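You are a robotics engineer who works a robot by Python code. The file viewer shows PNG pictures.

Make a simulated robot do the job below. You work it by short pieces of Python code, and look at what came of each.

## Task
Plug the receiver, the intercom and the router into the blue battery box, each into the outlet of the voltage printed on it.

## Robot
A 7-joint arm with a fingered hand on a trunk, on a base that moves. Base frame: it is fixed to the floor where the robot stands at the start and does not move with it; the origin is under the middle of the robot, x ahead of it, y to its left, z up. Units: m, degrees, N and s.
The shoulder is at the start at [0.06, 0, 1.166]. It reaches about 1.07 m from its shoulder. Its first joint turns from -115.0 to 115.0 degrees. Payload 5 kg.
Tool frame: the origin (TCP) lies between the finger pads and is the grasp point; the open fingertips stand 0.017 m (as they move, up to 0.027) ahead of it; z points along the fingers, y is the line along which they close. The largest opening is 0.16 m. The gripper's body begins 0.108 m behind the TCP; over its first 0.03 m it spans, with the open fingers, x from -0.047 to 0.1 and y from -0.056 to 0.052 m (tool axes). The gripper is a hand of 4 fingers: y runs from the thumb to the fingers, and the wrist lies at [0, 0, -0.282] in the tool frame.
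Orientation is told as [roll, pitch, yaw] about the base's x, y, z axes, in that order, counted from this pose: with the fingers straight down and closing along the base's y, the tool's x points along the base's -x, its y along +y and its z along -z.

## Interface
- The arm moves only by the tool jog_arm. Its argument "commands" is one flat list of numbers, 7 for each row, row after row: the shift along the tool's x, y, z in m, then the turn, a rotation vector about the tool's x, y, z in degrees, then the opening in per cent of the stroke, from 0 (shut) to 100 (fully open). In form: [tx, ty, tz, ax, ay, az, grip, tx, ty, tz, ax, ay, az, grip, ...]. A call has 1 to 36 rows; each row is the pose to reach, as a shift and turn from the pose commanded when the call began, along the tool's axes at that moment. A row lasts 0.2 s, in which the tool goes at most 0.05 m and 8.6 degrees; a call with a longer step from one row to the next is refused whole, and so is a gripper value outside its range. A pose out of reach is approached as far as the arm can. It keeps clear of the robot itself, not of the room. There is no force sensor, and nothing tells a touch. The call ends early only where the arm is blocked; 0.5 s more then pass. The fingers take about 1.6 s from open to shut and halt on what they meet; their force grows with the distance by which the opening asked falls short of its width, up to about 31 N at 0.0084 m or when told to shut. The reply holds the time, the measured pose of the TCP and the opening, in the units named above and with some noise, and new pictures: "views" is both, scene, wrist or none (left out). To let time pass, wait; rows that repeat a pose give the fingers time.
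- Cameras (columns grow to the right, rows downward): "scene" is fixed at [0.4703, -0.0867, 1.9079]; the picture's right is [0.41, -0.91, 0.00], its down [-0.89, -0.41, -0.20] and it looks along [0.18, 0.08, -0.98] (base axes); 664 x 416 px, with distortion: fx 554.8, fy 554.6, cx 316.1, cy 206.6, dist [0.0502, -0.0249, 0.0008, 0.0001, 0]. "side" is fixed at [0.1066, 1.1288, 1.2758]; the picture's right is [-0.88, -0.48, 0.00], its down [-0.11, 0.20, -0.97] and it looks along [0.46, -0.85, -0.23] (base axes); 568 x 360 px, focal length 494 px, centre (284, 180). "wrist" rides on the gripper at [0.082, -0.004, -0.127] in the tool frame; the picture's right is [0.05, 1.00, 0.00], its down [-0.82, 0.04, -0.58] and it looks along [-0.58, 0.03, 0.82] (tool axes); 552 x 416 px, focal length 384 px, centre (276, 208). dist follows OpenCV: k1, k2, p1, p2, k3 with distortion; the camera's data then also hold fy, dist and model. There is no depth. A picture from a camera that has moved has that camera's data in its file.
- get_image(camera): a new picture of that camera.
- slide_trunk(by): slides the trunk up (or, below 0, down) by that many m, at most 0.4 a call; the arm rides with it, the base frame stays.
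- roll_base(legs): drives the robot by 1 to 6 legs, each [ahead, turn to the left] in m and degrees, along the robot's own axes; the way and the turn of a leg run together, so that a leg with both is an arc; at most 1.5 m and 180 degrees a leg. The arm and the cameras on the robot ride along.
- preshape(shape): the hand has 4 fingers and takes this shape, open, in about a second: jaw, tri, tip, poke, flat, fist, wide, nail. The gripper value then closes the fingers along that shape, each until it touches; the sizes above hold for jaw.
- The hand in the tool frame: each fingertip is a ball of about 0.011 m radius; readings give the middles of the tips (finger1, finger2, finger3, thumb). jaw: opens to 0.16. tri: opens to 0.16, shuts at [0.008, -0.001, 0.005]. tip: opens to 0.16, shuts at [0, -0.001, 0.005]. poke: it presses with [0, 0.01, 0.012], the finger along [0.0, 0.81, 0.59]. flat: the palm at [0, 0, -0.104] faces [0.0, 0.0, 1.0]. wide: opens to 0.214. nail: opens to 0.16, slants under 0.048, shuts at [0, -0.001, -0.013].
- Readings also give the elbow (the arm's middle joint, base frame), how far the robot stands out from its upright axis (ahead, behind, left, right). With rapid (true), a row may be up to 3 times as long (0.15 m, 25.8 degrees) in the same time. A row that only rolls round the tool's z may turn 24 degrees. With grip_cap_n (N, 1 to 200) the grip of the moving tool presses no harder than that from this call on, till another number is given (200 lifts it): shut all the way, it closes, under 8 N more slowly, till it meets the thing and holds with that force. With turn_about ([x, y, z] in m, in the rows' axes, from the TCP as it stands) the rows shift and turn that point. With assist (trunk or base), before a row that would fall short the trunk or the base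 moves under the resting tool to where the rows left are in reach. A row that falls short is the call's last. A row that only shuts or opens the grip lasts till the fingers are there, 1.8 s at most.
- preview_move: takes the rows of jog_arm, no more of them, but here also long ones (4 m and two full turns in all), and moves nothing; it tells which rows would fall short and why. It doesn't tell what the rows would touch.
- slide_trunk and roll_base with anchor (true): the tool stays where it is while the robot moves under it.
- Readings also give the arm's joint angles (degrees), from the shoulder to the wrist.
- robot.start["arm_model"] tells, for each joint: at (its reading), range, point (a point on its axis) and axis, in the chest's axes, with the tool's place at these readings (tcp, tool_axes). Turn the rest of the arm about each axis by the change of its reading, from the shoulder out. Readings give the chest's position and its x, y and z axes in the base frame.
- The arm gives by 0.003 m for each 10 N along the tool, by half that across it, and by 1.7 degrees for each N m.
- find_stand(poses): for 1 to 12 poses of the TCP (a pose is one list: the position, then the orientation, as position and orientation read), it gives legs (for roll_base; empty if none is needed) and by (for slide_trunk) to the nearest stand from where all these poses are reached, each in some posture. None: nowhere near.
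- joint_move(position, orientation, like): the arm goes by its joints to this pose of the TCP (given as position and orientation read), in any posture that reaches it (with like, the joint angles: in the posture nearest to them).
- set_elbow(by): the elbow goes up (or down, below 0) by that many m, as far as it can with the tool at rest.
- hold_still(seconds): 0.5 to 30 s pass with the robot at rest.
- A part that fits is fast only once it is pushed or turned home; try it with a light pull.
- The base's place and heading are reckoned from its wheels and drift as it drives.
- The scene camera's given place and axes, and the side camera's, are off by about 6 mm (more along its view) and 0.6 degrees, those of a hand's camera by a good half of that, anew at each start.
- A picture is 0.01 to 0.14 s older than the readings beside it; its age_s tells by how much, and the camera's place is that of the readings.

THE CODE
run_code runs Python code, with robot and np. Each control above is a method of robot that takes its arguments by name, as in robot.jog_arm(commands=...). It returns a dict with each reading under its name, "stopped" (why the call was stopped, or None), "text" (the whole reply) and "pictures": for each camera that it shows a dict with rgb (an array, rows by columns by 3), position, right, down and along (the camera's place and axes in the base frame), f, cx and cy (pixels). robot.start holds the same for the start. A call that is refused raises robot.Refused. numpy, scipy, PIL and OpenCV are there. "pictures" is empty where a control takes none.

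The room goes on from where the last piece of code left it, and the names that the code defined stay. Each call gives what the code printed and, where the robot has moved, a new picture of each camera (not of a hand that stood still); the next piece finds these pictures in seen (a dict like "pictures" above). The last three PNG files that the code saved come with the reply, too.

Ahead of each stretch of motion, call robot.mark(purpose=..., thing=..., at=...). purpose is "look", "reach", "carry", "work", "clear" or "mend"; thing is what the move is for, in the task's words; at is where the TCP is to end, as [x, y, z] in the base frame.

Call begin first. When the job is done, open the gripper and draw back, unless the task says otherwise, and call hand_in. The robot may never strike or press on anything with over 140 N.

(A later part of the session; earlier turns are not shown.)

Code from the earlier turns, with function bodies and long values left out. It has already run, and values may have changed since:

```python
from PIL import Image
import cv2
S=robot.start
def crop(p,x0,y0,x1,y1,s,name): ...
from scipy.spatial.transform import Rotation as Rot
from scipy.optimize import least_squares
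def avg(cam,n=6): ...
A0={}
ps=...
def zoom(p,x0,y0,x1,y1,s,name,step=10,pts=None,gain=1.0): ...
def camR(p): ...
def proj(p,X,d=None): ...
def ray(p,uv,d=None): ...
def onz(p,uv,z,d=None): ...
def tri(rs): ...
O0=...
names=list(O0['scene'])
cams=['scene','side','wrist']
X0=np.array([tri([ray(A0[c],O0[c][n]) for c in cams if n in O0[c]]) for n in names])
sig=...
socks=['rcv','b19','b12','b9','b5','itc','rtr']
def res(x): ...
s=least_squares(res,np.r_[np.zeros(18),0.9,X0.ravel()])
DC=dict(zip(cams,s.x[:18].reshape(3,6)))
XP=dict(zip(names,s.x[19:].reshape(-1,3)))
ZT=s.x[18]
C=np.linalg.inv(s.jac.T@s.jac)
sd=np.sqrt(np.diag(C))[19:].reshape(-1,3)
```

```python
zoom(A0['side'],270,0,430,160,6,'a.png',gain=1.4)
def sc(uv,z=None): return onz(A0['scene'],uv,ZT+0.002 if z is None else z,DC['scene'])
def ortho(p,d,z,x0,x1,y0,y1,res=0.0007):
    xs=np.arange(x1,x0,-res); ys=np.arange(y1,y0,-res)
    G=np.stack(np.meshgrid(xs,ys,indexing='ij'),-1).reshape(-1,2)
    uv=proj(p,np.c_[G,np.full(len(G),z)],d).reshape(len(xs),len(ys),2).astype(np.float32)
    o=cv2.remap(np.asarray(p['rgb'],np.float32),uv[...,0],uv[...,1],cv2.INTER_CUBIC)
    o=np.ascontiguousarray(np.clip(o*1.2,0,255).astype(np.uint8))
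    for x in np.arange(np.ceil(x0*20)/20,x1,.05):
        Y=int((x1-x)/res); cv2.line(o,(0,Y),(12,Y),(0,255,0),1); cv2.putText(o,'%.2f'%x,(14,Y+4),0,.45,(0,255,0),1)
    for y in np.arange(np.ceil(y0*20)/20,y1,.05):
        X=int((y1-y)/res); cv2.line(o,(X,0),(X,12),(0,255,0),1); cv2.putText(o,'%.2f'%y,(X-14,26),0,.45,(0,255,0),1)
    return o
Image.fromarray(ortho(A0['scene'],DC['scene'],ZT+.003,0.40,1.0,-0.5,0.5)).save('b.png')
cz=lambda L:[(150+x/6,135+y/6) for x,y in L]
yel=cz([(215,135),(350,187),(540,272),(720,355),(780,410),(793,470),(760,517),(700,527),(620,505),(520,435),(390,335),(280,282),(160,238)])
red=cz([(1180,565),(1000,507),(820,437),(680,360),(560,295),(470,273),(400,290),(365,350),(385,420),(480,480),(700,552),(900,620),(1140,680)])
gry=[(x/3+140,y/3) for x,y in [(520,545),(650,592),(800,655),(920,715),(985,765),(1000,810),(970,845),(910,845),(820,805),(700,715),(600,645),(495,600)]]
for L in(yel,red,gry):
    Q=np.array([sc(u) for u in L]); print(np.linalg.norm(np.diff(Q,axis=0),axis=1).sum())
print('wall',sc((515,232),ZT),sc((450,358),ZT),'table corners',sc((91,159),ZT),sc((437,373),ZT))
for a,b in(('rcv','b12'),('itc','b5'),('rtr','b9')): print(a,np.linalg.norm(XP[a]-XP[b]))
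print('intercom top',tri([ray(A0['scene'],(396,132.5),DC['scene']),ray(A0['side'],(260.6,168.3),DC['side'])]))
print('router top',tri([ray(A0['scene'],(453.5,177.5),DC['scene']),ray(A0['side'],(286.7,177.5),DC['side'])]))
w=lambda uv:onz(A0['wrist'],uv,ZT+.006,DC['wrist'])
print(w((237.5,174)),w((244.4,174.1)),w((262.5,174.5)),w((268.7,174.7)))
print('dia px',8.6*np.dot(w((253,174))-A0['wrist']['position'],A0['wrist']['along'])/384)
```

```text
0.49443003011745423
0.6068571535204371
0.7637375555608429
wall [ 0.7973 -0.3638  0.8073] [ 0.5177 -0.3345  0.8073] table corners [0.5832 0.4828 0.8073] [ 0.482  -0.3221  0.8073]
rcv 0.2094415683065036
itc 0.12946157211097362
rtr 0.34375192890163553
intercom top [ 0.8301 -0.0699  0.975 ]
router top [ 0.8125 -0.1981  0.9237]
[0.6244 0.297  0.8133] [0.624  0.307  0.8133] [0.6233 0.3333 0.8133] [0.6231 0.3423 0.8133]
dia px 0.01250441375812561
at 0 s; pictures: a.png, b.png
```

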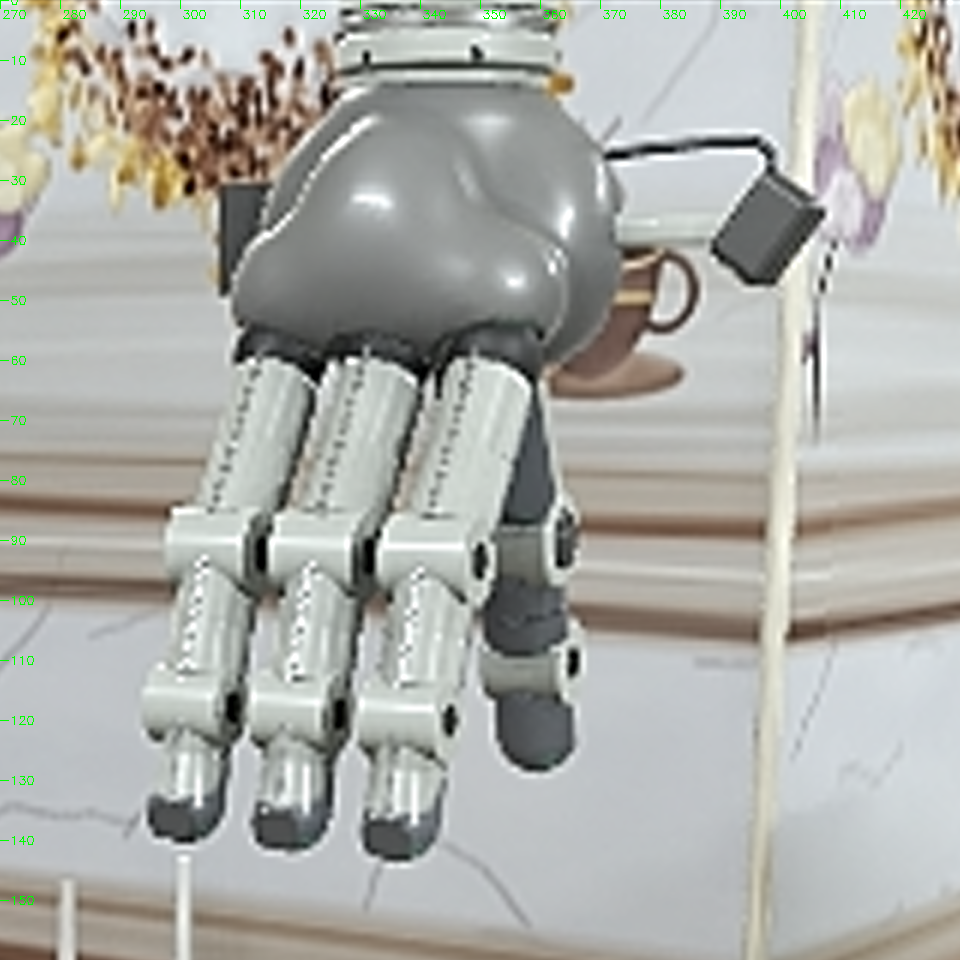

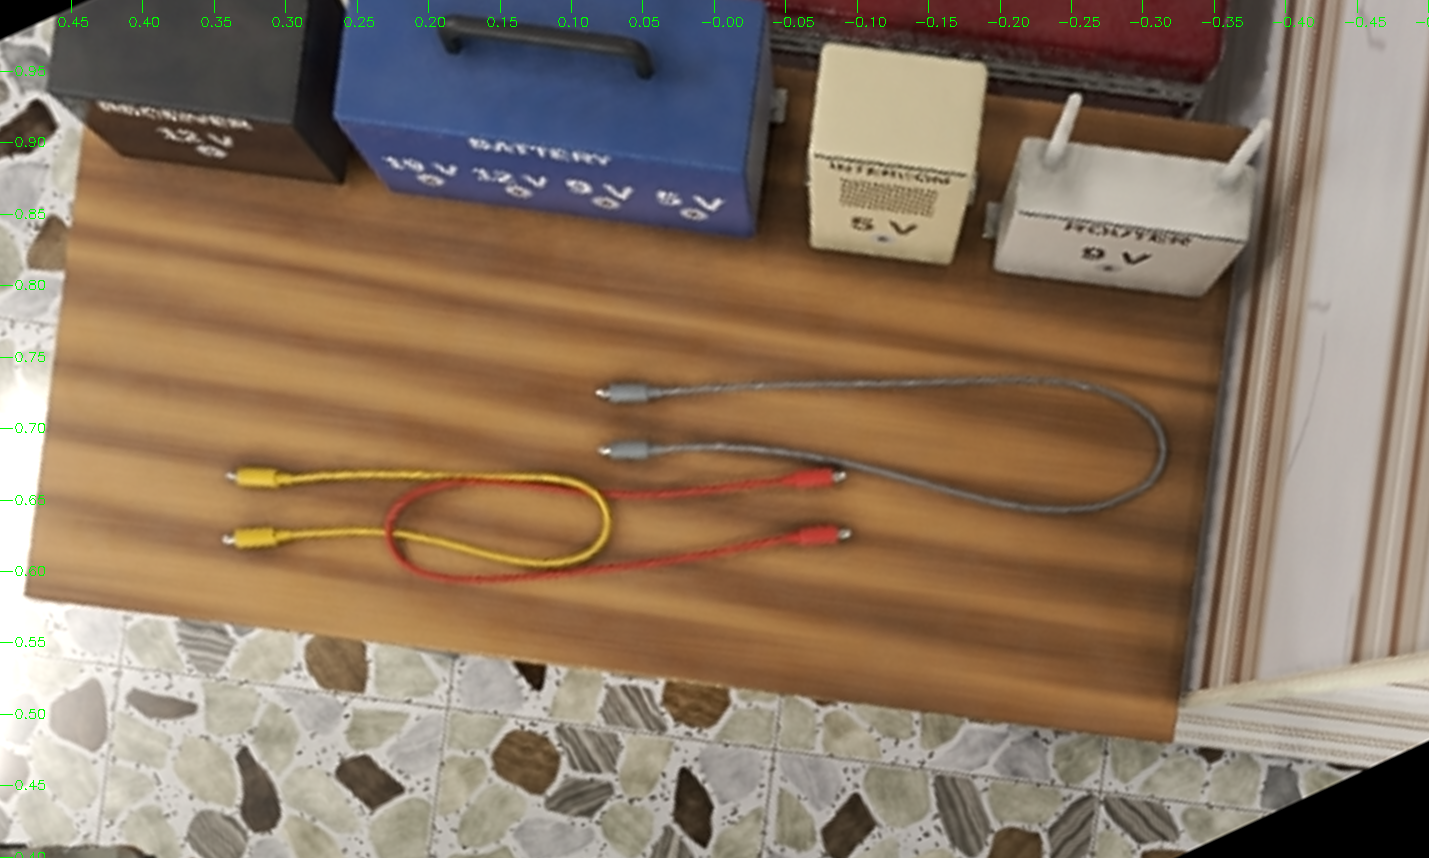

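```python
R0=np.diag([-1.,1,-1])
def ori2R(o): return Rot.from_euler('xyz',o,degrees=True).as_matrix()@R0
def R2ori(R): return Rot.from_matrix(R@R0).as_euler('xyz',degrees=True)
AM=S['arm_model']
def fk(q,full=False):
    R=np.eye(3); t=np.zeros(3); pts=[]
    for a,p,ax,qq in zip(AM['at'],AM['point'],AM['axis'],q):
        ax=np.array(ax)/np.linalg.norm(ax); p=np.array(p)
        pts.append(R@p+t)
        Ri=Rot.from_rotvec(ax*np.radians(qq-a)).as_matrix()
        t=R@(p-Ri@p)+t; R=R@Ri
    P=R@np.array(AM['tcp'])+t; RR=R@np.array(AM['tool_axes']).T
    return (P,RR,pts) if full else (P,RR)
LO,HI=np.array(AM['range']).T
def ik(P,R,q0,chest=np.array([0,0,1.166]),w=0.0005):
    def f(q):
        p,r=fk(q); return np.r_[(p+chest-P)*100,Rot.from_matrix(r@R.T).as_rotvec()*30,(q-q0)*w]
    s=least_squares(f,np.clip(q0,LO+1,HI-1),bounds=(LO,HI)); return s.x,np.linalg.norm(s.fun[:6])
row=XP['rcv']-XP['rtr']; YAWS=np.degrees(np.arctan2(row[1],row[0]))-90; print(YAWS)
NN=np.array([np.cos(np.radians(YAWS)),np.sin(np.radians(YAWS)),0]); LL=np.array([-NN[1],NN[0],0])
th=32
poses={n:(XP[n]-NN*.015,[0,-th,YAWS]) for n in('rcv','b12','b9','b5','itc','rtr')}
poses.update(yA=(XP['yA'],[0,-th,90]),yB=(XP['yB'],[0,-th,90]),gA=(XP['gAt']-[0,.022,0],[0,-th,90]),rA=(XP['rA'],[0,-th,-90]),rB=(XP['rB'],[0,-th,-90]))
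r=robot.find_stand(poses=[list(map(float,np.r_[p,o])) for p,o in poses.values()]); print(r['text'])
q0=np.array(S['joint angles'])
for dx in(0,.1):
    print('base',dx)
    for n,(p,o) in poses.items():
        q,e=ik(p,ori2R(o),q0,np.array([dx,0,1.166])); print(n,q.round(0),round(e,3),(fk(q,1)[2][3]+[dx,0,1.166]).round(2))
print(ps[-1].keys())
```

```text
-7.474971276949901
legs: [[0.15, 0.0]]
by: 0.0
base 0
rcv [-25.  75.  10.  43. -54.  48. -43.] 0.0 [0.4  0.17 1.23]
b12 [-13.  58.   0.  78. -45.  20. -39.] 0.0 [0.4  0.08 1.34]
b9 [ -9.  55.  -1.  83. -40.  15. -44.] 0.0 [0.4  0.05 1.35]
b5 [ -3.  54.  -0.  86. -37.  11. -50.] 0.0 [0.4  0.02 1.36]
itc [ 15.  53.   8.  89. -38.   9. -62.] 0.0 [ 0.38 -0.08  1.37]
rtr [ 39.  58.  24.  83. -42.  15. -82.] 0.0 [ 0.34 -0.21  1.34]
yA [  18.   76.   56.   82.  -48.   43. -159.] 0.0 [ 0.43 -0.09  1.24]
yB [  21.   73.   56.   92.  -51.   37. -151.] 0.0 [ 0.42 -0.1   1.26]
gA [  47.   96.   82.   79.  -90.   75. -172.] 2.717 [ 0.35 -0.25  1.12]
rA [-16.  58. -13.  87. -44.  53.  18.] 0.0 [0.4  0.09 1.34]
rB [-20.  54. -16.  96. -41.  47.  21.] 0.0 [0.38 0.1  1.36]
base 0.1
rcv [-31.  60.   3.  74. -59.  35. -18.] 0.0 [0.46 0.18 1.33]
b12 [   5.   51.   27.  101. -104.   33.    4.] 0.0 [ 0.48 -0.01  1.38]
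b9 [  17.   52.   34.  105. -113.   35.    3.] 0.0 [ 0.48 -0.07  1.38]
b5 [  28.   53.   39.  108. -118.   35.   -0.] 0.0 [ 0.46 -0.13  1.37]
itc [ 10.  44.  -1. 110. -24.  -7. -65.] 0.0 [ 0.45 -0.05  1.42]
rtr [ 42.  48.  19. 103. -42.   1. -74.] 0.0 [ 0.4 -0.2  1.4]
yA [  23.   70.   55.  103.  -56.   29. -140.] 0.0 [ 0.51 -0.12  1.28]
yB [  23.   67.   54.  111.  -59.   23. -131.] 0.0 [ 0.51 -0.12  1.3 ]
gA [  55.   86.   71.   96.  -74.   62. -172.] 0.0 [ 0.41 -0.3   1.18]
rA [-29.  51. -24. 108. -34.  38.  23.] 0.0 [0.45 0.14 1.38]
rB [-37.  51. -32. 115. -23.  31.  20.] 0.0 [0.43 0.18 1.38]
dict_keys(['stopped', 'text', 'taken', 'pictures'])
at 0 s; pictures: scene, wrist, side
```

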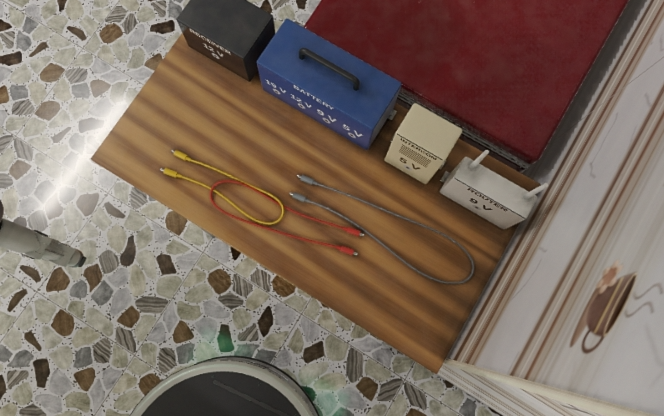

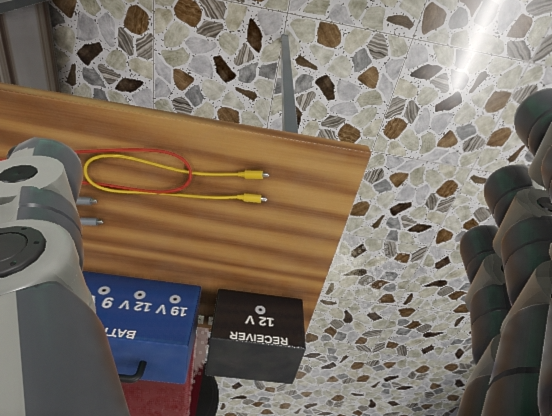

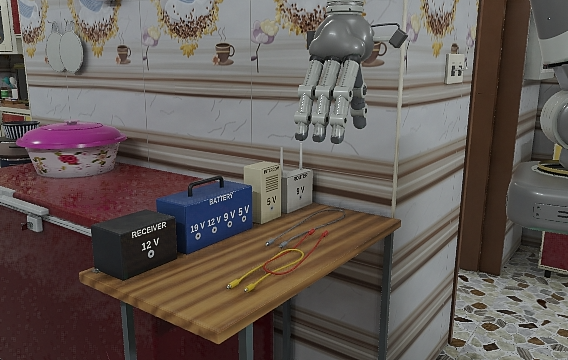

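```python
def ik2(P,R,q0,chest):
    # posture with best joint margins
    def f(q):
        p,r,pts=fk(q,1); m=(q-(LO+HI)/2)/((HI-LO)/2)
        return np.r_[(p+chest-P)*300,Rot.from_matrix(r@R.T).as_rotvec()*100,0.1*m**3,0.0004*q[2]]
    s=least_squares(f,np.clip(q0,LO+1,HI-1),bounds=(LO,HI),max_nfev=150); return s.x,np.linalg.norm(s.fun[:6])
for dx,dz in((0,-.15),(.12,0),(.12,-.15),(.12,-.25)):
    print('base',dx,dz); ch=np.array([dx,0,1.166+dz])
    for n in('rcv','b9','rtr','yA','gA','rA'):
        p,o=poses[n]
        q,e=ik2(p,ori2R(o),np.array([0,50,0,90,-45,50,-50-o[2]]),ch); print(n,q.round(0),round(e,3),(fk(q,1)[2][3]+ch).round(2))
def rows_for(P0,Rc,targets):
    out=[]
    for P,R,g in targets:
        out+=list(Rc.T@(np.array(P)-P0))+list(np.degrees(Rot.from_matrix(Rc.T@R).as_rotvec()))+[g]
    return [float(x) for x in out]
Pc=np.array(S['position']); Rc=ori2R(S['orientation'])
seq=['yA','rcv','yB','b12','gA','rtr']
r=robot.preview_move(commands=rows_for(Pc,Rc,[(poses[n][0],ori2R(poses[n][1]),20) for n in seq])); print(r)
```

```text
base 0 -0.15
rcv [-29.  63.   0.  44. -40.  58. -57.] 0.0 [0.38 0.17 1.16]
b9 [ -5.  42.   5.  84. -34.  30. -61.] 0.0 [0.35 0.03 1.28]
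rtr [ 45.  46.  34.  84. -39.  31. -93.] 0.0 [ 0.29 -0.2   1.26]
yA [  25.   70.   72.   85.  -60.   60. -153.] 0.001 [ 0.41 -0.12  1.14]
gA [  47.   88.   93.   81.  -90.   88. -172.] 7.845 [ 0.35 -0.26  1.03]
rA [-13.  42.  -7.  89. -51.  68.   8.] 0.0 [0.34 0.06 1.28]
base 0.12 0
rcv [-36.  58.  -3.  79. -53.  30. -17.] 0.0 [0.46 0.2  1.34]
b9 [-27.  46. -20. 109. -29.  -4. -34.] 0.0 [0.46 0.13 1.41]
rtr [ 41.  46.  15. 107. -60.  -3. -53.] 0.0 [ 0.42 -0.19  1.41]
yA [  26.   73.   60.  107.  -69.   32. -130.] 0.001 [ 0.53 -0.14  1.26]
gA [  59.   90.   75.  100.  -82.   65. -169.] 0.0 [ 0.41 -0.31  1.16]
rA [-16.  47.  -8. 111. -57.  43.  40.] 0.0 [0.48 0.08 1.4 ]
base 0.12 -0.15
rcv [-34.  44.   0.  79. -47.  43. -35.] 0.0 [0.43 0.16 1.27]
b9 [-11.  27.  -0. 109. -41.  18. -44.] 0.0 [0.39 0.04 1.34]
rtr [ 58.  34.  38. 107. -33.  19. -93.] 0.0 [ 0.33 -0.19  1.32]
yA [  32.   58.   71.  109.  -53.   42. -139.] 0.002 [ 0.49 -0.15  1.21]
gA [  61.   82.   88.  102.  -79.   79. -168.] 0.0 [ 0.4  -0.32  1.07]
rA [-15.  29.  -7. 114. -54.  59.  21.] 0.0 [0.39 0.05 1.34]
base 0.12 -0.25
rcv [-33.  38.   2.  74. -45.  54. -46.] 0.0 [0.41 0.15 1.2 ]
b9 [ -5.  19.   7. 105. -34.  32. -60.] 0.0 [0.34 0.02 1.27]
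rtr [  62.   25.   42.  103.  -22.   32. -108.] 0.0 [ 0.29 -0.16  1.25]
yA [  35.   48.   76.  106.  -40.   51. -148.] 0.004 [ 0.44 -0.14  1.17]
gA [  61.   76.   96.   99.  -76.   88. -169.] 0.0 [ 0.4  -0.31  1.01]
rA [-20.  19. -12. 110. -52.  71.   7.] 0.0 [0.34 0.05 1.27]
{'stopped': None, 'text': 'would fall short: row 5, 6 (row 5: joint 7 at its end (1 is at the shoulder); short by 0.011 m and 7.0 degrees; another posture of the arm reaches the last pose; with assist the robot looks for a place from which the rows are in reach)\nfingertips at the last pose, as now bent (base frame): [[0.777, -0.176, 0.825], [0.802, -0.18, 0.841], [0.827, -0.183, 0.857], [0.776, -0.36, 0.843]]', 'would fall short': 'row 5, 6 (row 5: joint 7 at its end (1 is at the shoulder); short by 0.011 m and 7.0 degrees; another posture of the arm reaches the last pose; with assist the robot looks for a place from which the rows are in reach)', 'fingertips at the last pose, as now bent (base frame)': [[0.777, -0.176, 0.825], [0.802, -0.18, 0.841], [0.827, -0.183, 0.857], [0.776, -0.36, 0.843]], 'pictures': {}}
at 0 s; pictures: scene, wrist, side
```

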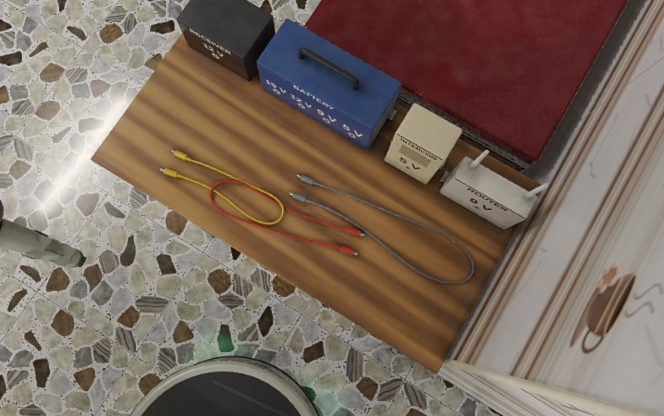

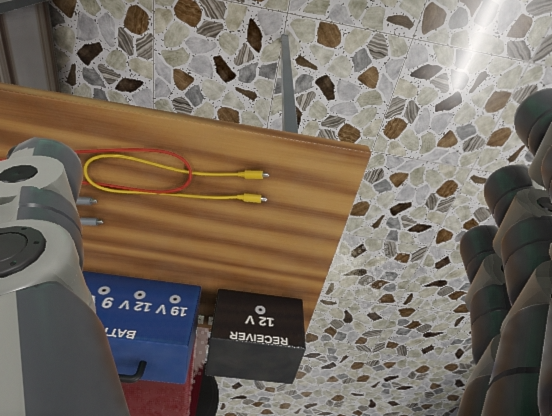

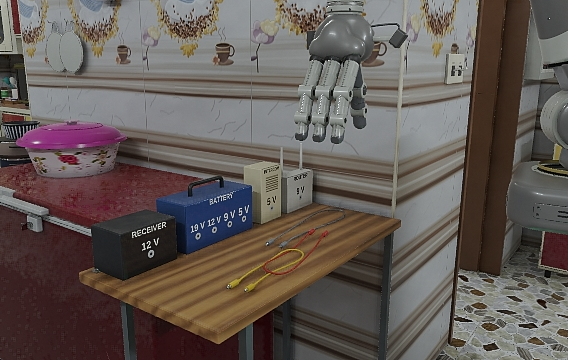

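```python
def allik(P,R,ch,j3=0):
    sols=[]
    for j5,j6,j7 in((-50,50,-60),(-50,50,-170),(-50,50,60),(50,-50,60),(50,-50,-60),(130,-50,0),(130,-50,140),(-130,-50,0),(-130,-50,-100),(130,50,0),(-130,50,100)):
        def f(q):
            p,r=fk(q); return np.r_[(p+ch-P)*100,Rot.from_matrix(r@R.T).as_rotvec()*30,(q[2]-j3)*.05]
        s=least_squares(f,[0,50,j3,90,j5,j6,j7],max_nfev=60)
        q=(s.x+180)%360-180
        if s.cost<1e-4 and q[3]>0 and not any(np.abs(q-u).max()<2 for u in sols): sols.append(q)
    return sorted(sols,key=lambda q:-q[5])
for dx,dz in((0,0),(.12,-.1)):
  for th in(25,):
    print('base',dx,dz,th); ch=np.array([dx,0,1.166+dz])
    for n in('rcv','b9','rtr','yA','gA','rA'):
        p,o=poses[n]; o=[0,-th,o[2]]
        print(n,[q.round(0) for q in allik(p,ori2R(o),ch)])
```

```text
base 0 0 25
rcv [array([-27.,  82.,   0.,  26., -34.,  61., -63.]), array([-27.,  82.,   0.,  26., 179., -61., 150.])]
b9 [array([ -8.,  57.,   0.,  76., -23.,  27., -68.]), array([ -8.,  57.,   0.,  76., 170., -27., 126.])]
rtr [array([  23.,   57.,    0.,   76.,    9.,   27., -125.]), array([  23.,   57.,    0.,   76., -157.,  -27.,   68.])]
yA [array([-18.,  58.,   0.,  81.,  27.,  46., 156.]), array([ -18.,   58.,    0.,   81., -129.,  -46.,    0.])]
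gA [array([  5.,  62.,   0.,  73.,  16.,  61., 137.]), array([   5.,   62.,    0.,   73., -131.,  -61.,  -10.])]
rA [array([ -5.,  55.,   0.,  88., -50.,  53.,  18.]), array([  -5.,   55.,    0.,   88.,  158.,  -53., -134.])]
base 0.12 -0.1 25
rcv [array([-32.,  50.,   0.,  74., -37.,  46., -45.]), array([-32.,  50.,   0.,  74., 167., -46., 159.])]
b9 [array([ -9.,  34.,   0., 104., -27.,  22., -60.]), array([ -9.,  34.,   0., 104., 164., -22., 132.])]
rtr [array([  27.,   35.,    0.,  102.,   18.,   24., -137.]), array([  27.,   35.,    0.,  102., -150.,  -24.,   56.])]
yA [array([-22.,  36.,   0., 107.,  33.,  41., 156.]), array([ -22.,   36.,    0.,  107., -126.,  -40.,   -3.])]
gA [array([  6.,  38.,   0., 103.,  20.,  56., 134.]), array([   6.,   38.,    0.,  103., -131.,  -56.,  -17.])]
rA [array([ -6.,  32.,   0., 115., -51.,  50.,  23.]), array([  -6.,   32.,    0.,  115.,  155.,  -50., -131.])]
at 0 s; pictures: none, as the robot has not moved
```

```python
robot.mark(purpose='reach',thing='yellow lead plug for the battery 12 V outlet',at=[0.666,0.317,0.815])
r=robot.preshape(shape='nail'); print(r['text'])
a,_=avg('side',6); zoom(a,250,0,430,170,6,'a.png',gain=1.4)
```

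```text
t: 0.9
position: [0.4218, 0.3448, 1.1683]
orientation: [0.1, 0.1, 0.1]
grip_width: 0.1602
shape: nail
fingertips: [[0.03, 0.1188, -0.009], [-0.0003, 0.0898, 0.0067], [-0.0307, 0.1185, -0.0089], [0.0002, -0.0929, 0.0039]]
joint angles: [-14.5, 13.2, 34.0, 97.2, -32.4, 85.3, -64.5]
elbow: [0.1704, 0.0524, 1.5365]
trunk travel left (down, up): [-0.775, 0.215]
robot x, y, heading: [-0.0036, -0.0021, -0.1]
stands out: [0.483, 0.302, 0.478, 0.345]
chest position: [0.0011, 0.0005, 1.1658]
chest axes: [[1.0, 0.0, 0.0], [0.0, 1.0, -0.0002], [0.0, 0.0002, 1.0]]
at 1 s; pictures: scene, wrist, side, a.png
```

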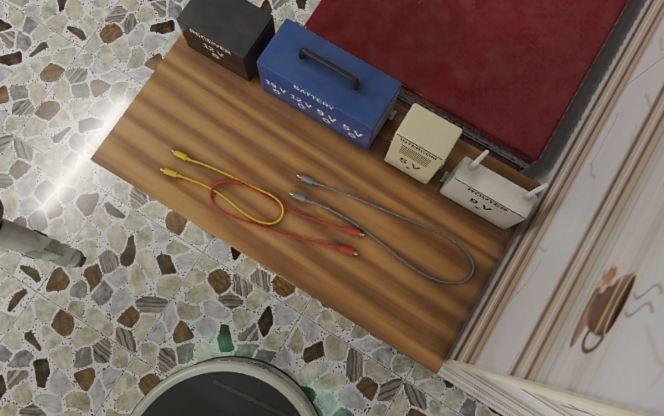

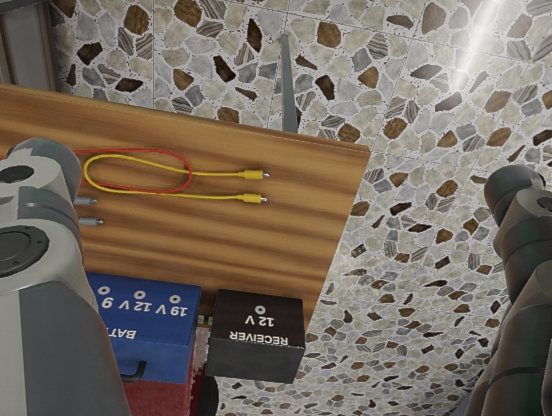

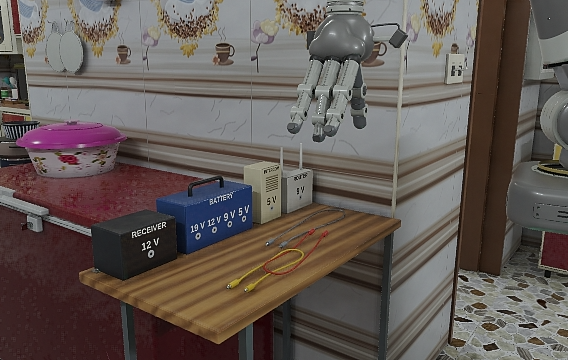

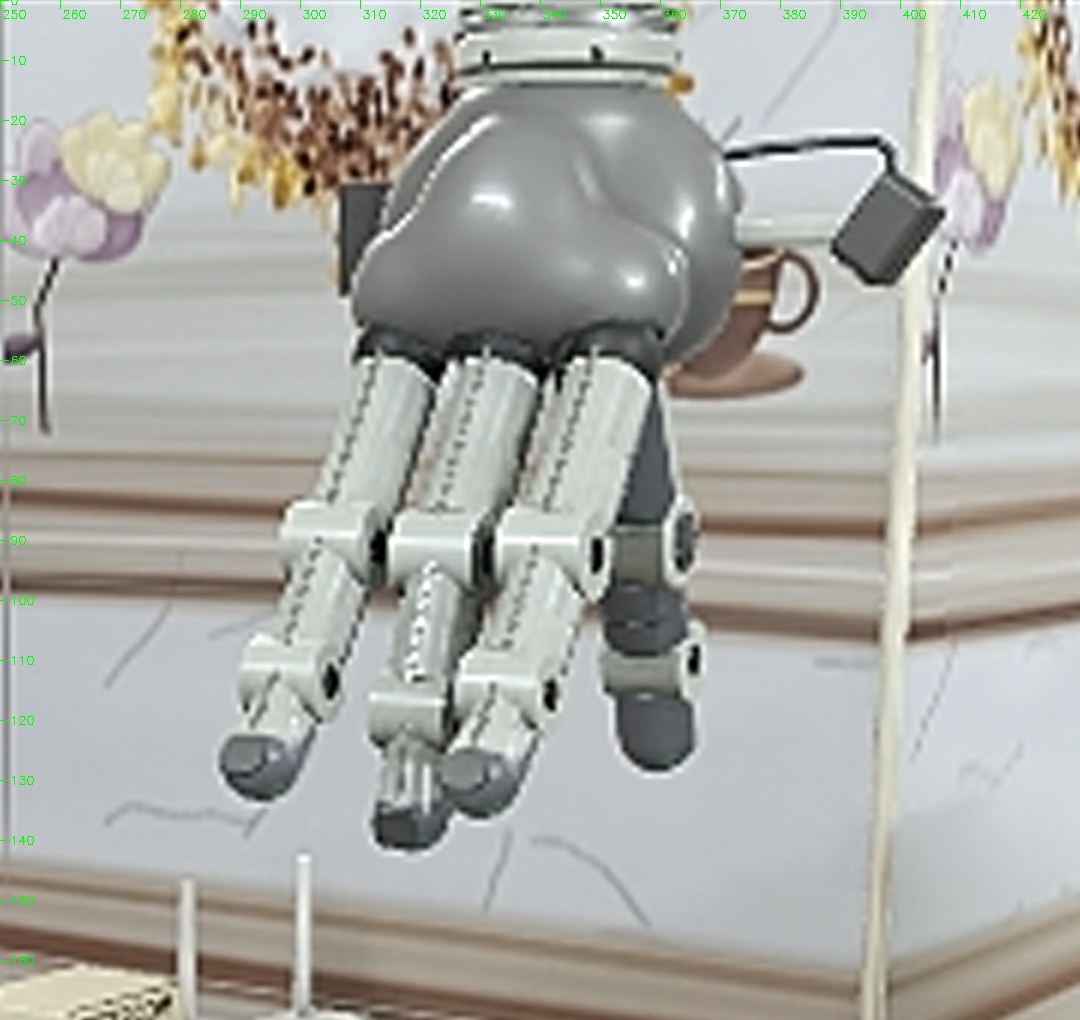

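```python
from scipy.spatial.transform import Slerp
last=r
CMD=[np.array(r['position']),ori2R(r['orientation']),100.]
LOG=[]
def show(r):
    print('t',r.get('t'),'pos',r.get('position'),'ori',r.get('orientation'),'w',r.get('grip_width'),'stopped',r.get('stopped'))
    print(' tips',r.get('fingertips')); print(' q',r.get('joint angles'),'elbow',r.get('elbow'),'chest',r.get('chest position'))
def send(T,**kw):
    global last
    r=robot.jog_arm(commands=rows_for(CMD[0],CMD[1],T),**kw); last=r; LOG.append(r)
    if r['stopped'] or 'short' in r['text']:
        print(r['text']); CMD[0]=np.array(r['position']); CMD[1]=ori2R(r['orientation']); CMD[2]=T[-1][2]
    else:
        CMD[0]=np.array(T[-1][0],float); CMD[1]=T[-1][1]; CMD[2]=T[-1][2]
    show(r); return r
def path(ways,v=0.035,w=7.0,nmin=1,g=None,ease=True,smooth=True):
    # ways: list of (P,R); returns rows along a smooth path with limited steps
    Ps=[CMD[0]]+[np.array(p,float) for p,_ in ways]; Rs=[CMD[1]]+[R for _,R in ways]
    L=[max(np.linalg.norm(Ps[i+1]-Ps[i])/v,np.degrees(Rot.from_matrix(Rs[i].T@Rs[i+1]).magnitude())/w,1e-6) for i in range(len(ways))]
    s=np.r_[0,np.cumsum(L)]
    from scipy.interpolate import PchipInterpolator
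    fp=PchipInterpolator(s,np.array(Ps)) if (smooth and len(ways)>1) else (lambda u:np.array([np.interp(u,s,np.array(Ps)[:,k]) for k in range(3)]).T)
    sl=Slerp(s,Rot.from_matrix(np.array(Rs)))
    n=max(nmin,int(np.ceil(s[-1]+(1 if ease and s[-1]>2 else 0))))
    while True:
        st=np.ones(n)
        if ease and n>2: st[0]=st[-1]=.5
        u=np.minimum(np.cumsum(st)/st.sum()*s[-1],s[-1])
        PP=np.vstack([Ps[0],fp(u)]); RR=[Rs[0]]+list(sl(u).as_matrix())
        if np.linalg.norm(np.diff(PP,axis=0),axis=1).max()<0.049 and max(np.degrees(Rot.from_matrix(a.T@b).magnitude()) for a,b in zip(RR,RR[1:]))<8.4: break
        n+=1
    g=CMD[2] if g is None else g
    return [(PP[i+1],RR[i+1],float(CMD[2]+(g-CMD[2])*(i+1)/n)) for i in range(n)]
r=send(path([([0.56,0.31,1.09],ori2R([0,-12,8]))],nmin=8,g=16))
W=[]
def wshot(n=5):
    a,_=avg('wrist',n); a['tcp']=np.array(last['position']); a['ori']=list(last['orientation']); a['tips']=np.array(last['fingertips']); W.append(a); return a
a=wshot(); zoom(a,140,90,420,330,5,'a.png')
a,_=avg('side',6); zoom(a,200,20,380,200,6,'b.png',gain=1.4)
```

```text
t 3.0 pos [0.5618, 0.3109, 1.09] ori [-0.3, -12.0, 8.0] w 0.0466 stopped None
 tips [[0.0308, 0.1247, -0.0154], [0.0001, 0.0262, -0.0111], [-0.0304, 0.1254, -0.0147], [0.0005, -0.0446, 0.0003]]
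 q [-11.1, 22.5, 29.2, 97.6, -38.1, 62.9, -66.3] elbow [0.2334, 0.0536, 1.5079] chest [0.0012, 0.0004, 1.1658]
at 3 s; pictures: scene, wrist, side, a.png, b.png
```

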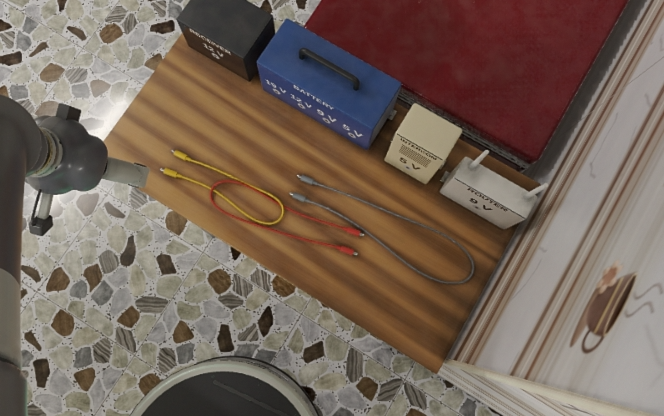

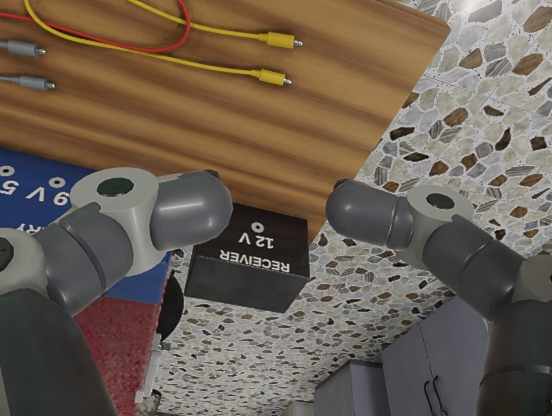

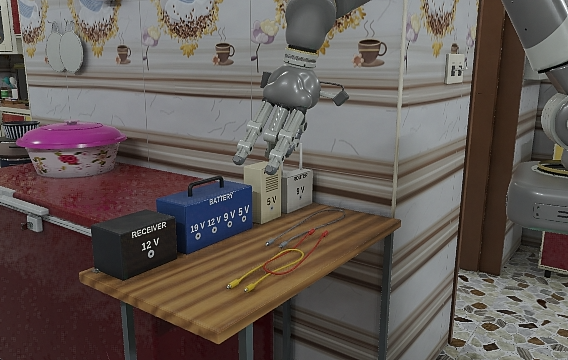

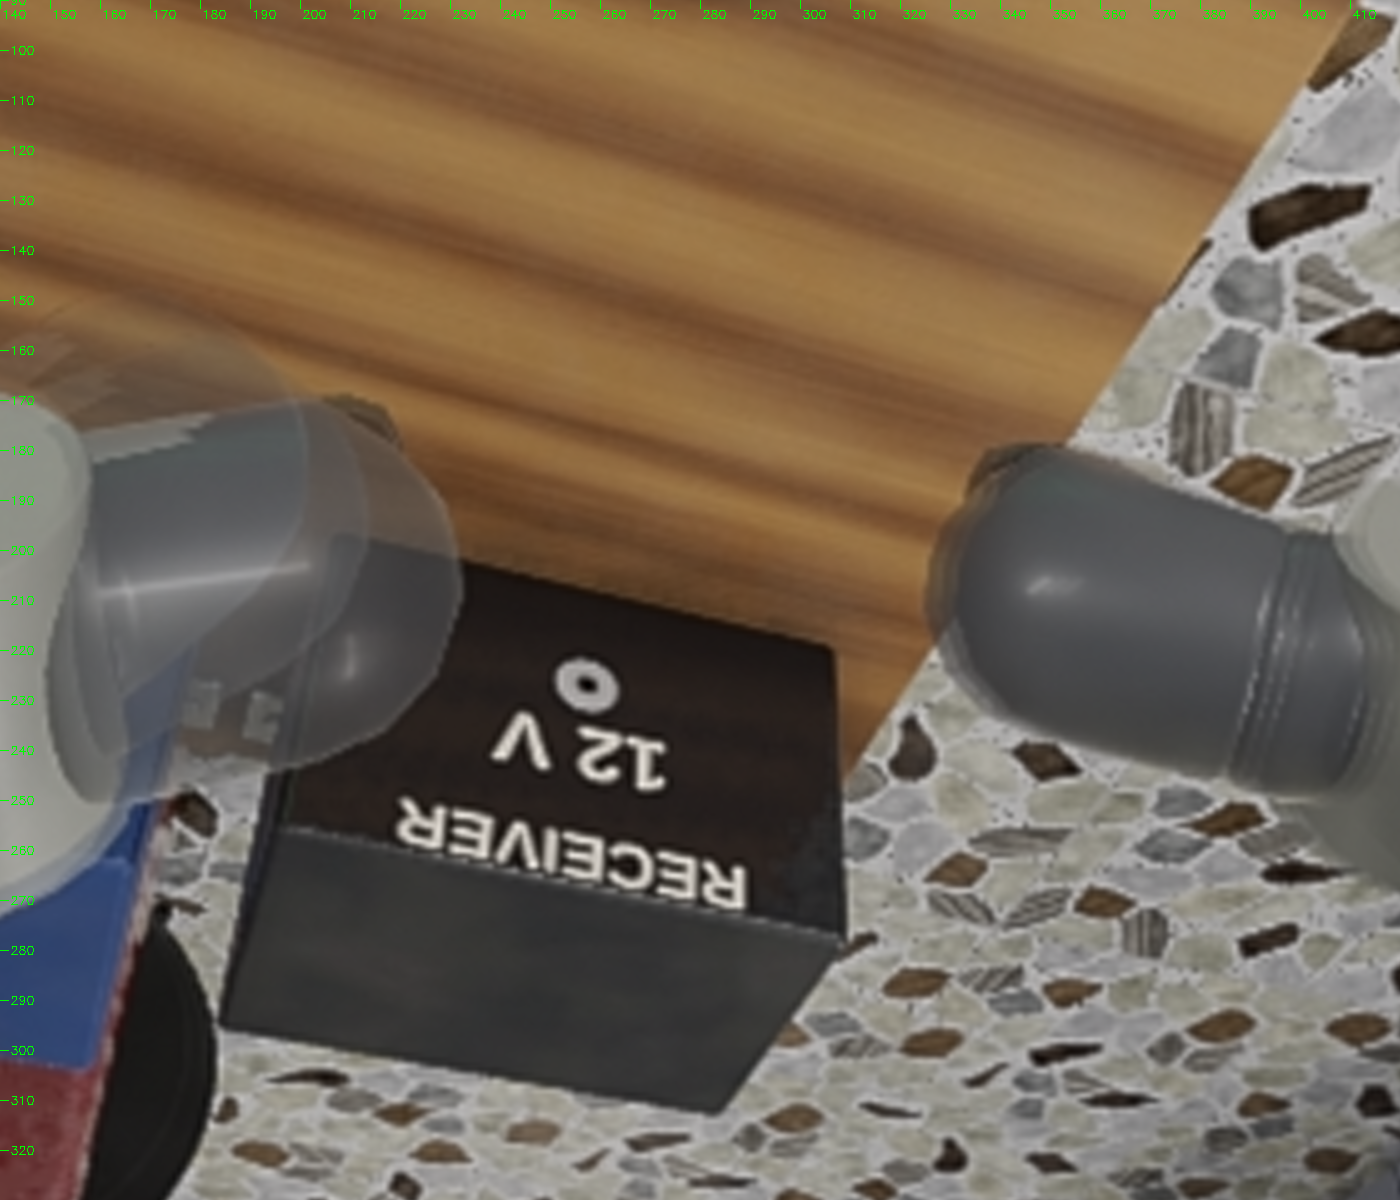

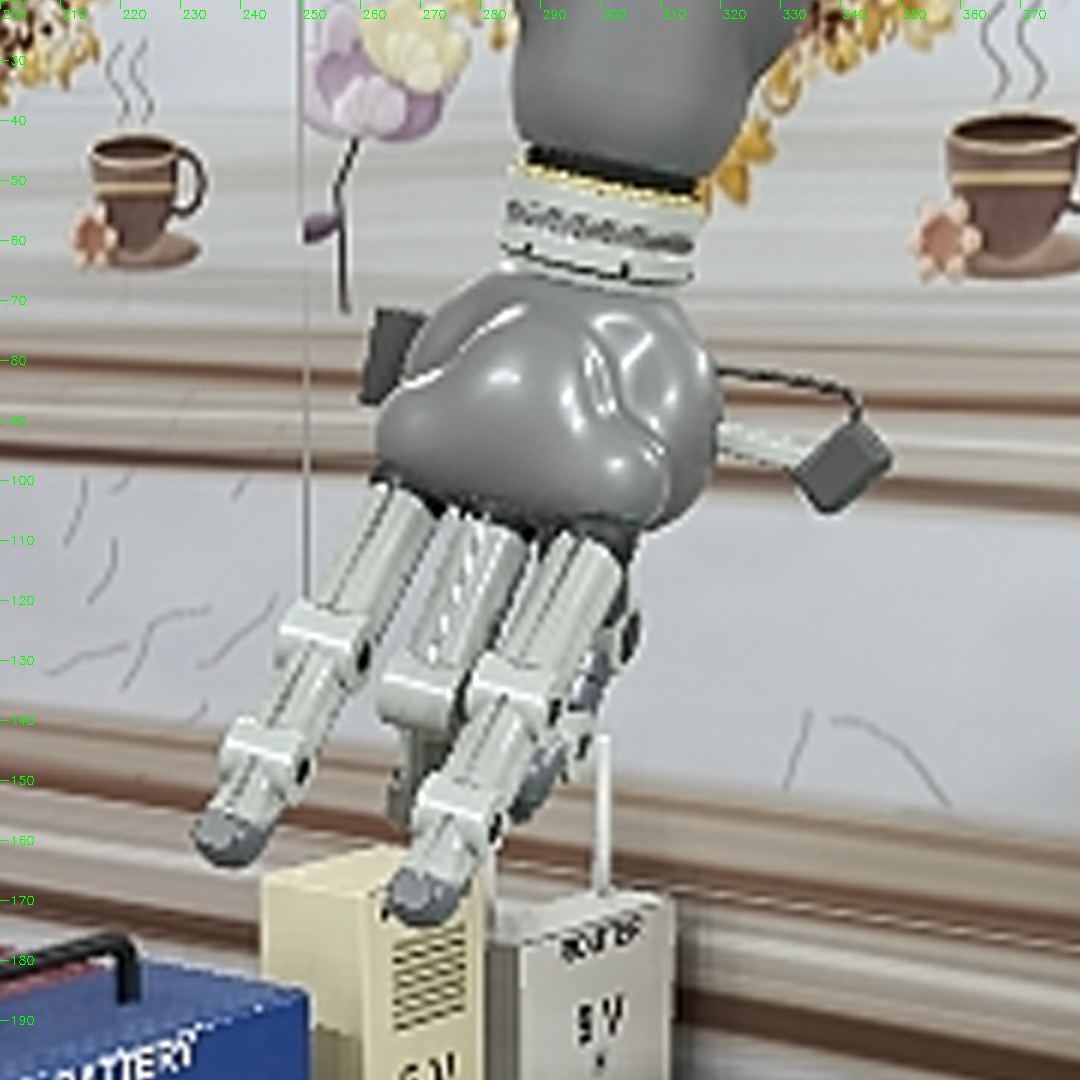

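```python
r=robot.preview_move(commands=[0,0,0,0,0,0,16]); print(r['text'])
tp=np.array(r['fingertips at the last pose, as now bent (base frame)']); print((tp-CMD[0])@CMD[1])
W.pop(); a=wshot(); zoom(a,100,130,460,300,4,'a.png',gain=1.5)
Rt=ori2R(last['orientation'])
print('cam in tool',Rt.T@(a['position']-np.array(last['position'])),(Rt.T@camR(a)).T)
Rt=ori2R(S['orientation']); print('cam in tool',Rt.T@(A0['wrist']['position']-np.array(S['position'])),(Rt.T@camR(A0['wrist'])).T)
p,R=fk(last['joint angles']); print(p+last['chest position'],R2ori(R))
print(last['text'])
```

```text
every row is in reach
fingertips at the last pose, as now bent (base frame): [[0.511, 0.429, 1.099], [0.555, 0.334, 1.101], [0.569, 0.437, 1.112], [0.561, 0.279, 1.104]]
[[ 0.0294  0.1247 -0.0154]
 [-0.0007  0.0245 -0.0111]
 [-0.0306  0.1245 -0.016 ]
 [ 0.0003 -0.0308 -0.0144]]
cam in tool [ 0.0836 -0.0071 -0.129 ] [[ 0.0504  0.9987  0.0002]
 [-0.8152  0.0412 -0.5777]
 [-0.577   0.029   0.8163]]
cam in tool [ 0.0826 -0.005  -0.1291] [[ 0.0511  0.9987  0.0002]
 [-0.8147  0.0418 -0.5784]
 [-0.5776  0.0294  0.8158]]
[0.5631 0.3102 1.0909] [ -0.2433 -12.0569   8.015 ]
t: 3.0
position: [0.5618, 0.3109, 1.09]
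orientation: [-0.3, -12.0, 8.0]
grip_width: 0.0466
shape: nail
fingertips: [[0.0308, 0.1247, -0.0154], [0.0001, 0.0262, -0.0111], [-0.0304, 0.1254, -0.0147], [0.0005, -0.0446, 0.0003]]
joint angles: [-11.1, 22.5, 29.2, 97.6, -38.1, 62.9, -66.3]
elbow: [0.2334, 0.0536, 1.5079]
joints allow a turn about the tool's z of: [360.0, -120.0]
trunk travel left (down, up): [-0.775, 0.215]
robot x, y, heading: [-0.0036, -0.0021, -0.1]
stands out: [0.588, 0.302, 0.454, 0.345]
chest position: [0.0012, 0.0004, 1.1658]
chest axes: [[1.0, 0.0, -0.0002], [0.0, 1.0, -0.0001], [0.0002, 0.0001, 1.0]]
at 3 s; pictures: scene, wrist, side, a.png
```

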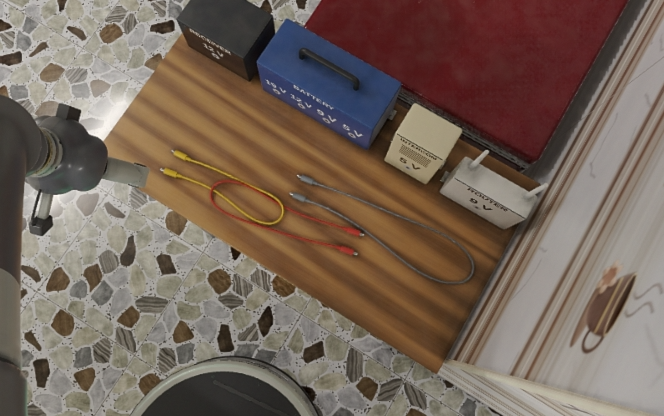

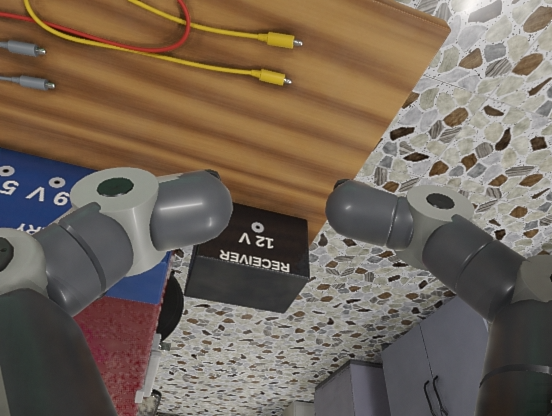

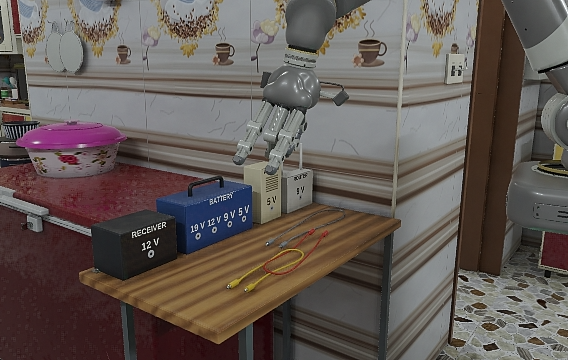

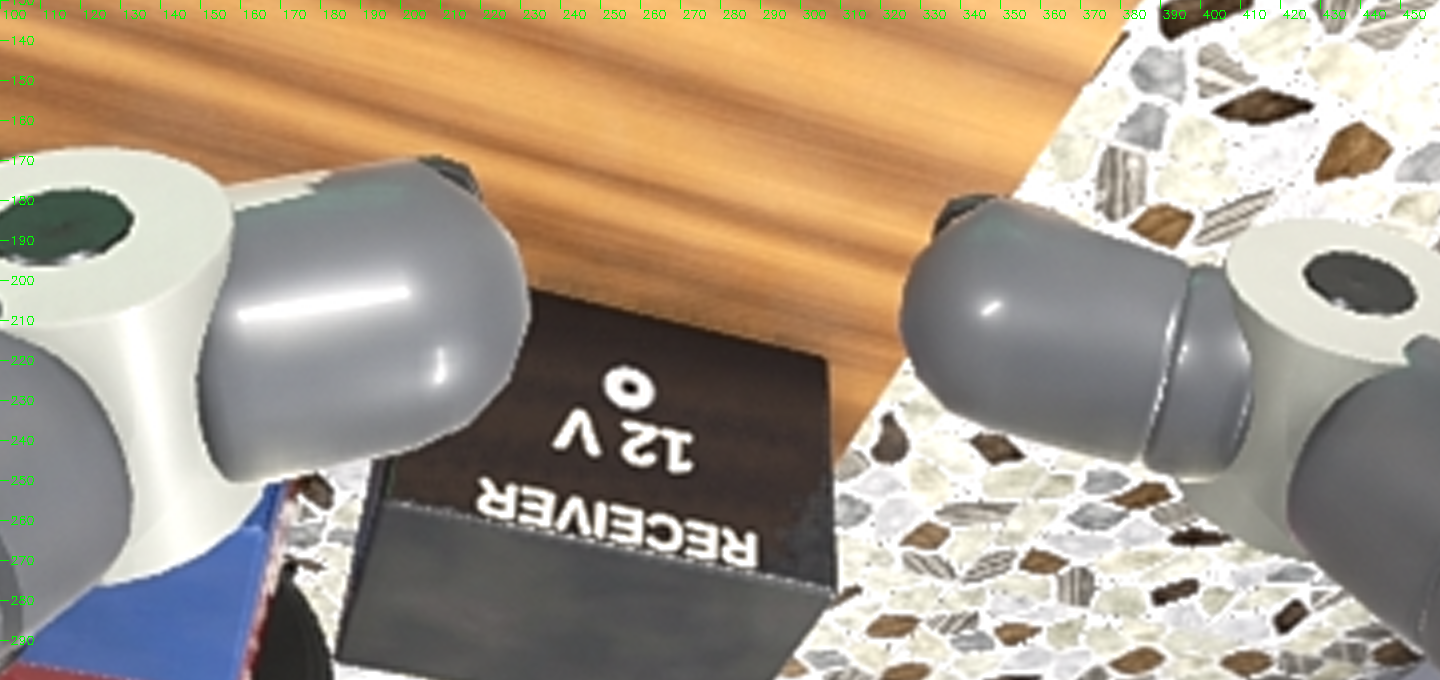

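```python
Rz=lambda d:Rot.from_euler('z',d,degrees=True).as_matrix()
Ry=lambda d:Rot.from_euler('y',d,degrees=True).as_matrix()
Rx=lambda d:Rot.from_euler('x',d,degrees=True).as_matrix()
def graspR(yaw,th=30,psi=7,phi=1): return Rz(yaw)@Rx(phi)@Rz(psi)@Ry(-th)@R0
Rg=graspR(91.5)
Pg=XP['yA']+[0,-.005,.006]-Rg@[0,0,.007]
T=path([(Pg+[0,-.02,.05],Rg)])
Ri=graspR(YAWS)
r=robot.preview_move(commands=rows_for(CMD[0],CMD[1],T+[(Pg,Rg,16),(Pg+[0,0,.06],Rg,16),(XP['b12']-NN*.02,Ri,16),(Pg+[-.042,0,.06],Rg,16),(Pg+[-.042,0,0],Rg,16),(Pg+[0,0,.06],Rg,16),(XP['rcv']-NN*.02,Ri,16)])); print(len(T),r['text'])
for n,(P,R) in dict(yA=(Pg,Rg),rcv=(XP['rcv']-NN*.02,Ri),b12=(XP['b12']-NN*.02,Ri)).items():
    q,e=ik2(P,R,np.array([0,60,30,90,-45,50,-120]),np.array([0,0,1.166])); print(n,q.round(0),round(e,3),(fk(q,1)[2][3]+[0,0,1.166]).round(2))
r=robot.preshape(shape='tip'); last=r; CMD[2]=100.; show(r)
```

```text
15 every row is in reach
fingertips at the last pose, as now bent (base frame): [[0.83, 0.465, 0.846], [0.857, 0.364, 0.856], [0.882, 0.464, 0.876], [0.855, 0.309, 0.858]]
yA [  22.   89.   75.   77.  -78.   67. -164.] 0.0 [ 0.43 -0.11  1.16]
rcv [-26.  72.   4.  48. -38.  41. -55.] 0.0 [0.4  0.17 1.25]
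b12 [ -9.  57.   5.  79. -36.  19. -56.] 0.0 [0.4  0.05 1.34]
t 4.3 pos [0.5613, 0.3112, 1.0902] ori [-0.3, -12.0, 8.0] w 0.1573 stopped None
 tips [[0.0308, 0.1247, -0.0154], [0.0006, 0.0848, 0.0077], [-0.0304, 0.1254, -0.0147], [0.0006, -0.0898, 0.0053]]
 q [-11.1, 22.5, 29.2, 97.7, -38.1, 62.9, -66.2] elbow [0.2334, 0.0536, 1.5079] chest [0.0011, 0.0005, 1.1658]
at 4 s; pictures: scene, wrist, side
```

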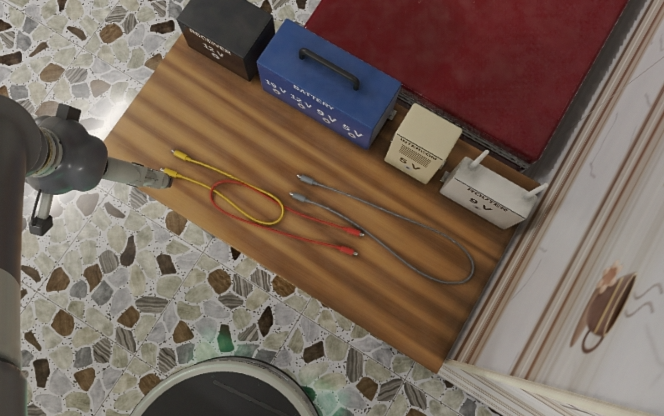

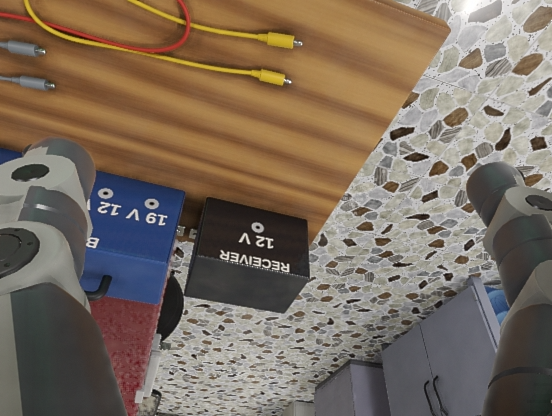

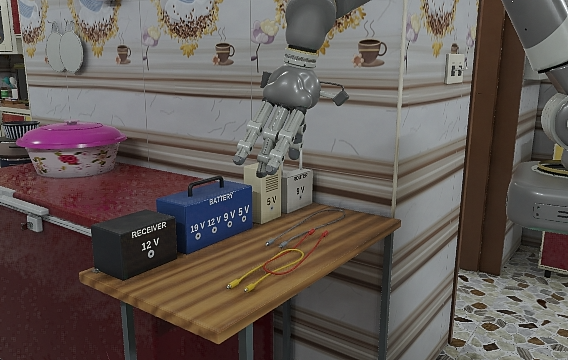

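```python
a=wshot()
def graspR(yaw,th=33,psi=4.5,phi=0.5): return Rz(yaw)@Rx(phi)@Rz(psi)@Ry(-th)@R0
Rg=graspR(91.5)
Pg=XP['yA']+[0,-.005,.006]-Rg@[0,0,.007]
T=path([(Pg+[0,-.012,.04],Rg)],g=14)
T=[(P,R,max(14.,100-86*(i+1)/9)) for i,(P,R,g) in enumerate(T)]
r=send(T)
import time; time.sleep(0.6)
a=wshot(); zoom(a,176,100,376,300,6,'a.png')
```

```text
t 7.7 pos [0.667, 0.2962, 0.8662] ori [0.6, -32.9, 96.0] w 0.0222 stopped None
 tips [[0.0302, 0.1234, -0.0147], [0.0002, 0.018, 0.0054], [-0.0295, 0.1241, -0.0141], [-0.0002, -0.0223, 0.0026]]
 q [21.0, 72.3, 58.6, 80.8, -44.9, 53.5, -171.7] elbow [0.4211, -0.1018, 1.2636] chest [-0.0008, 0.0006, 1.1631]
at 8 s; pictures: scene, wrist, side, a.png
```

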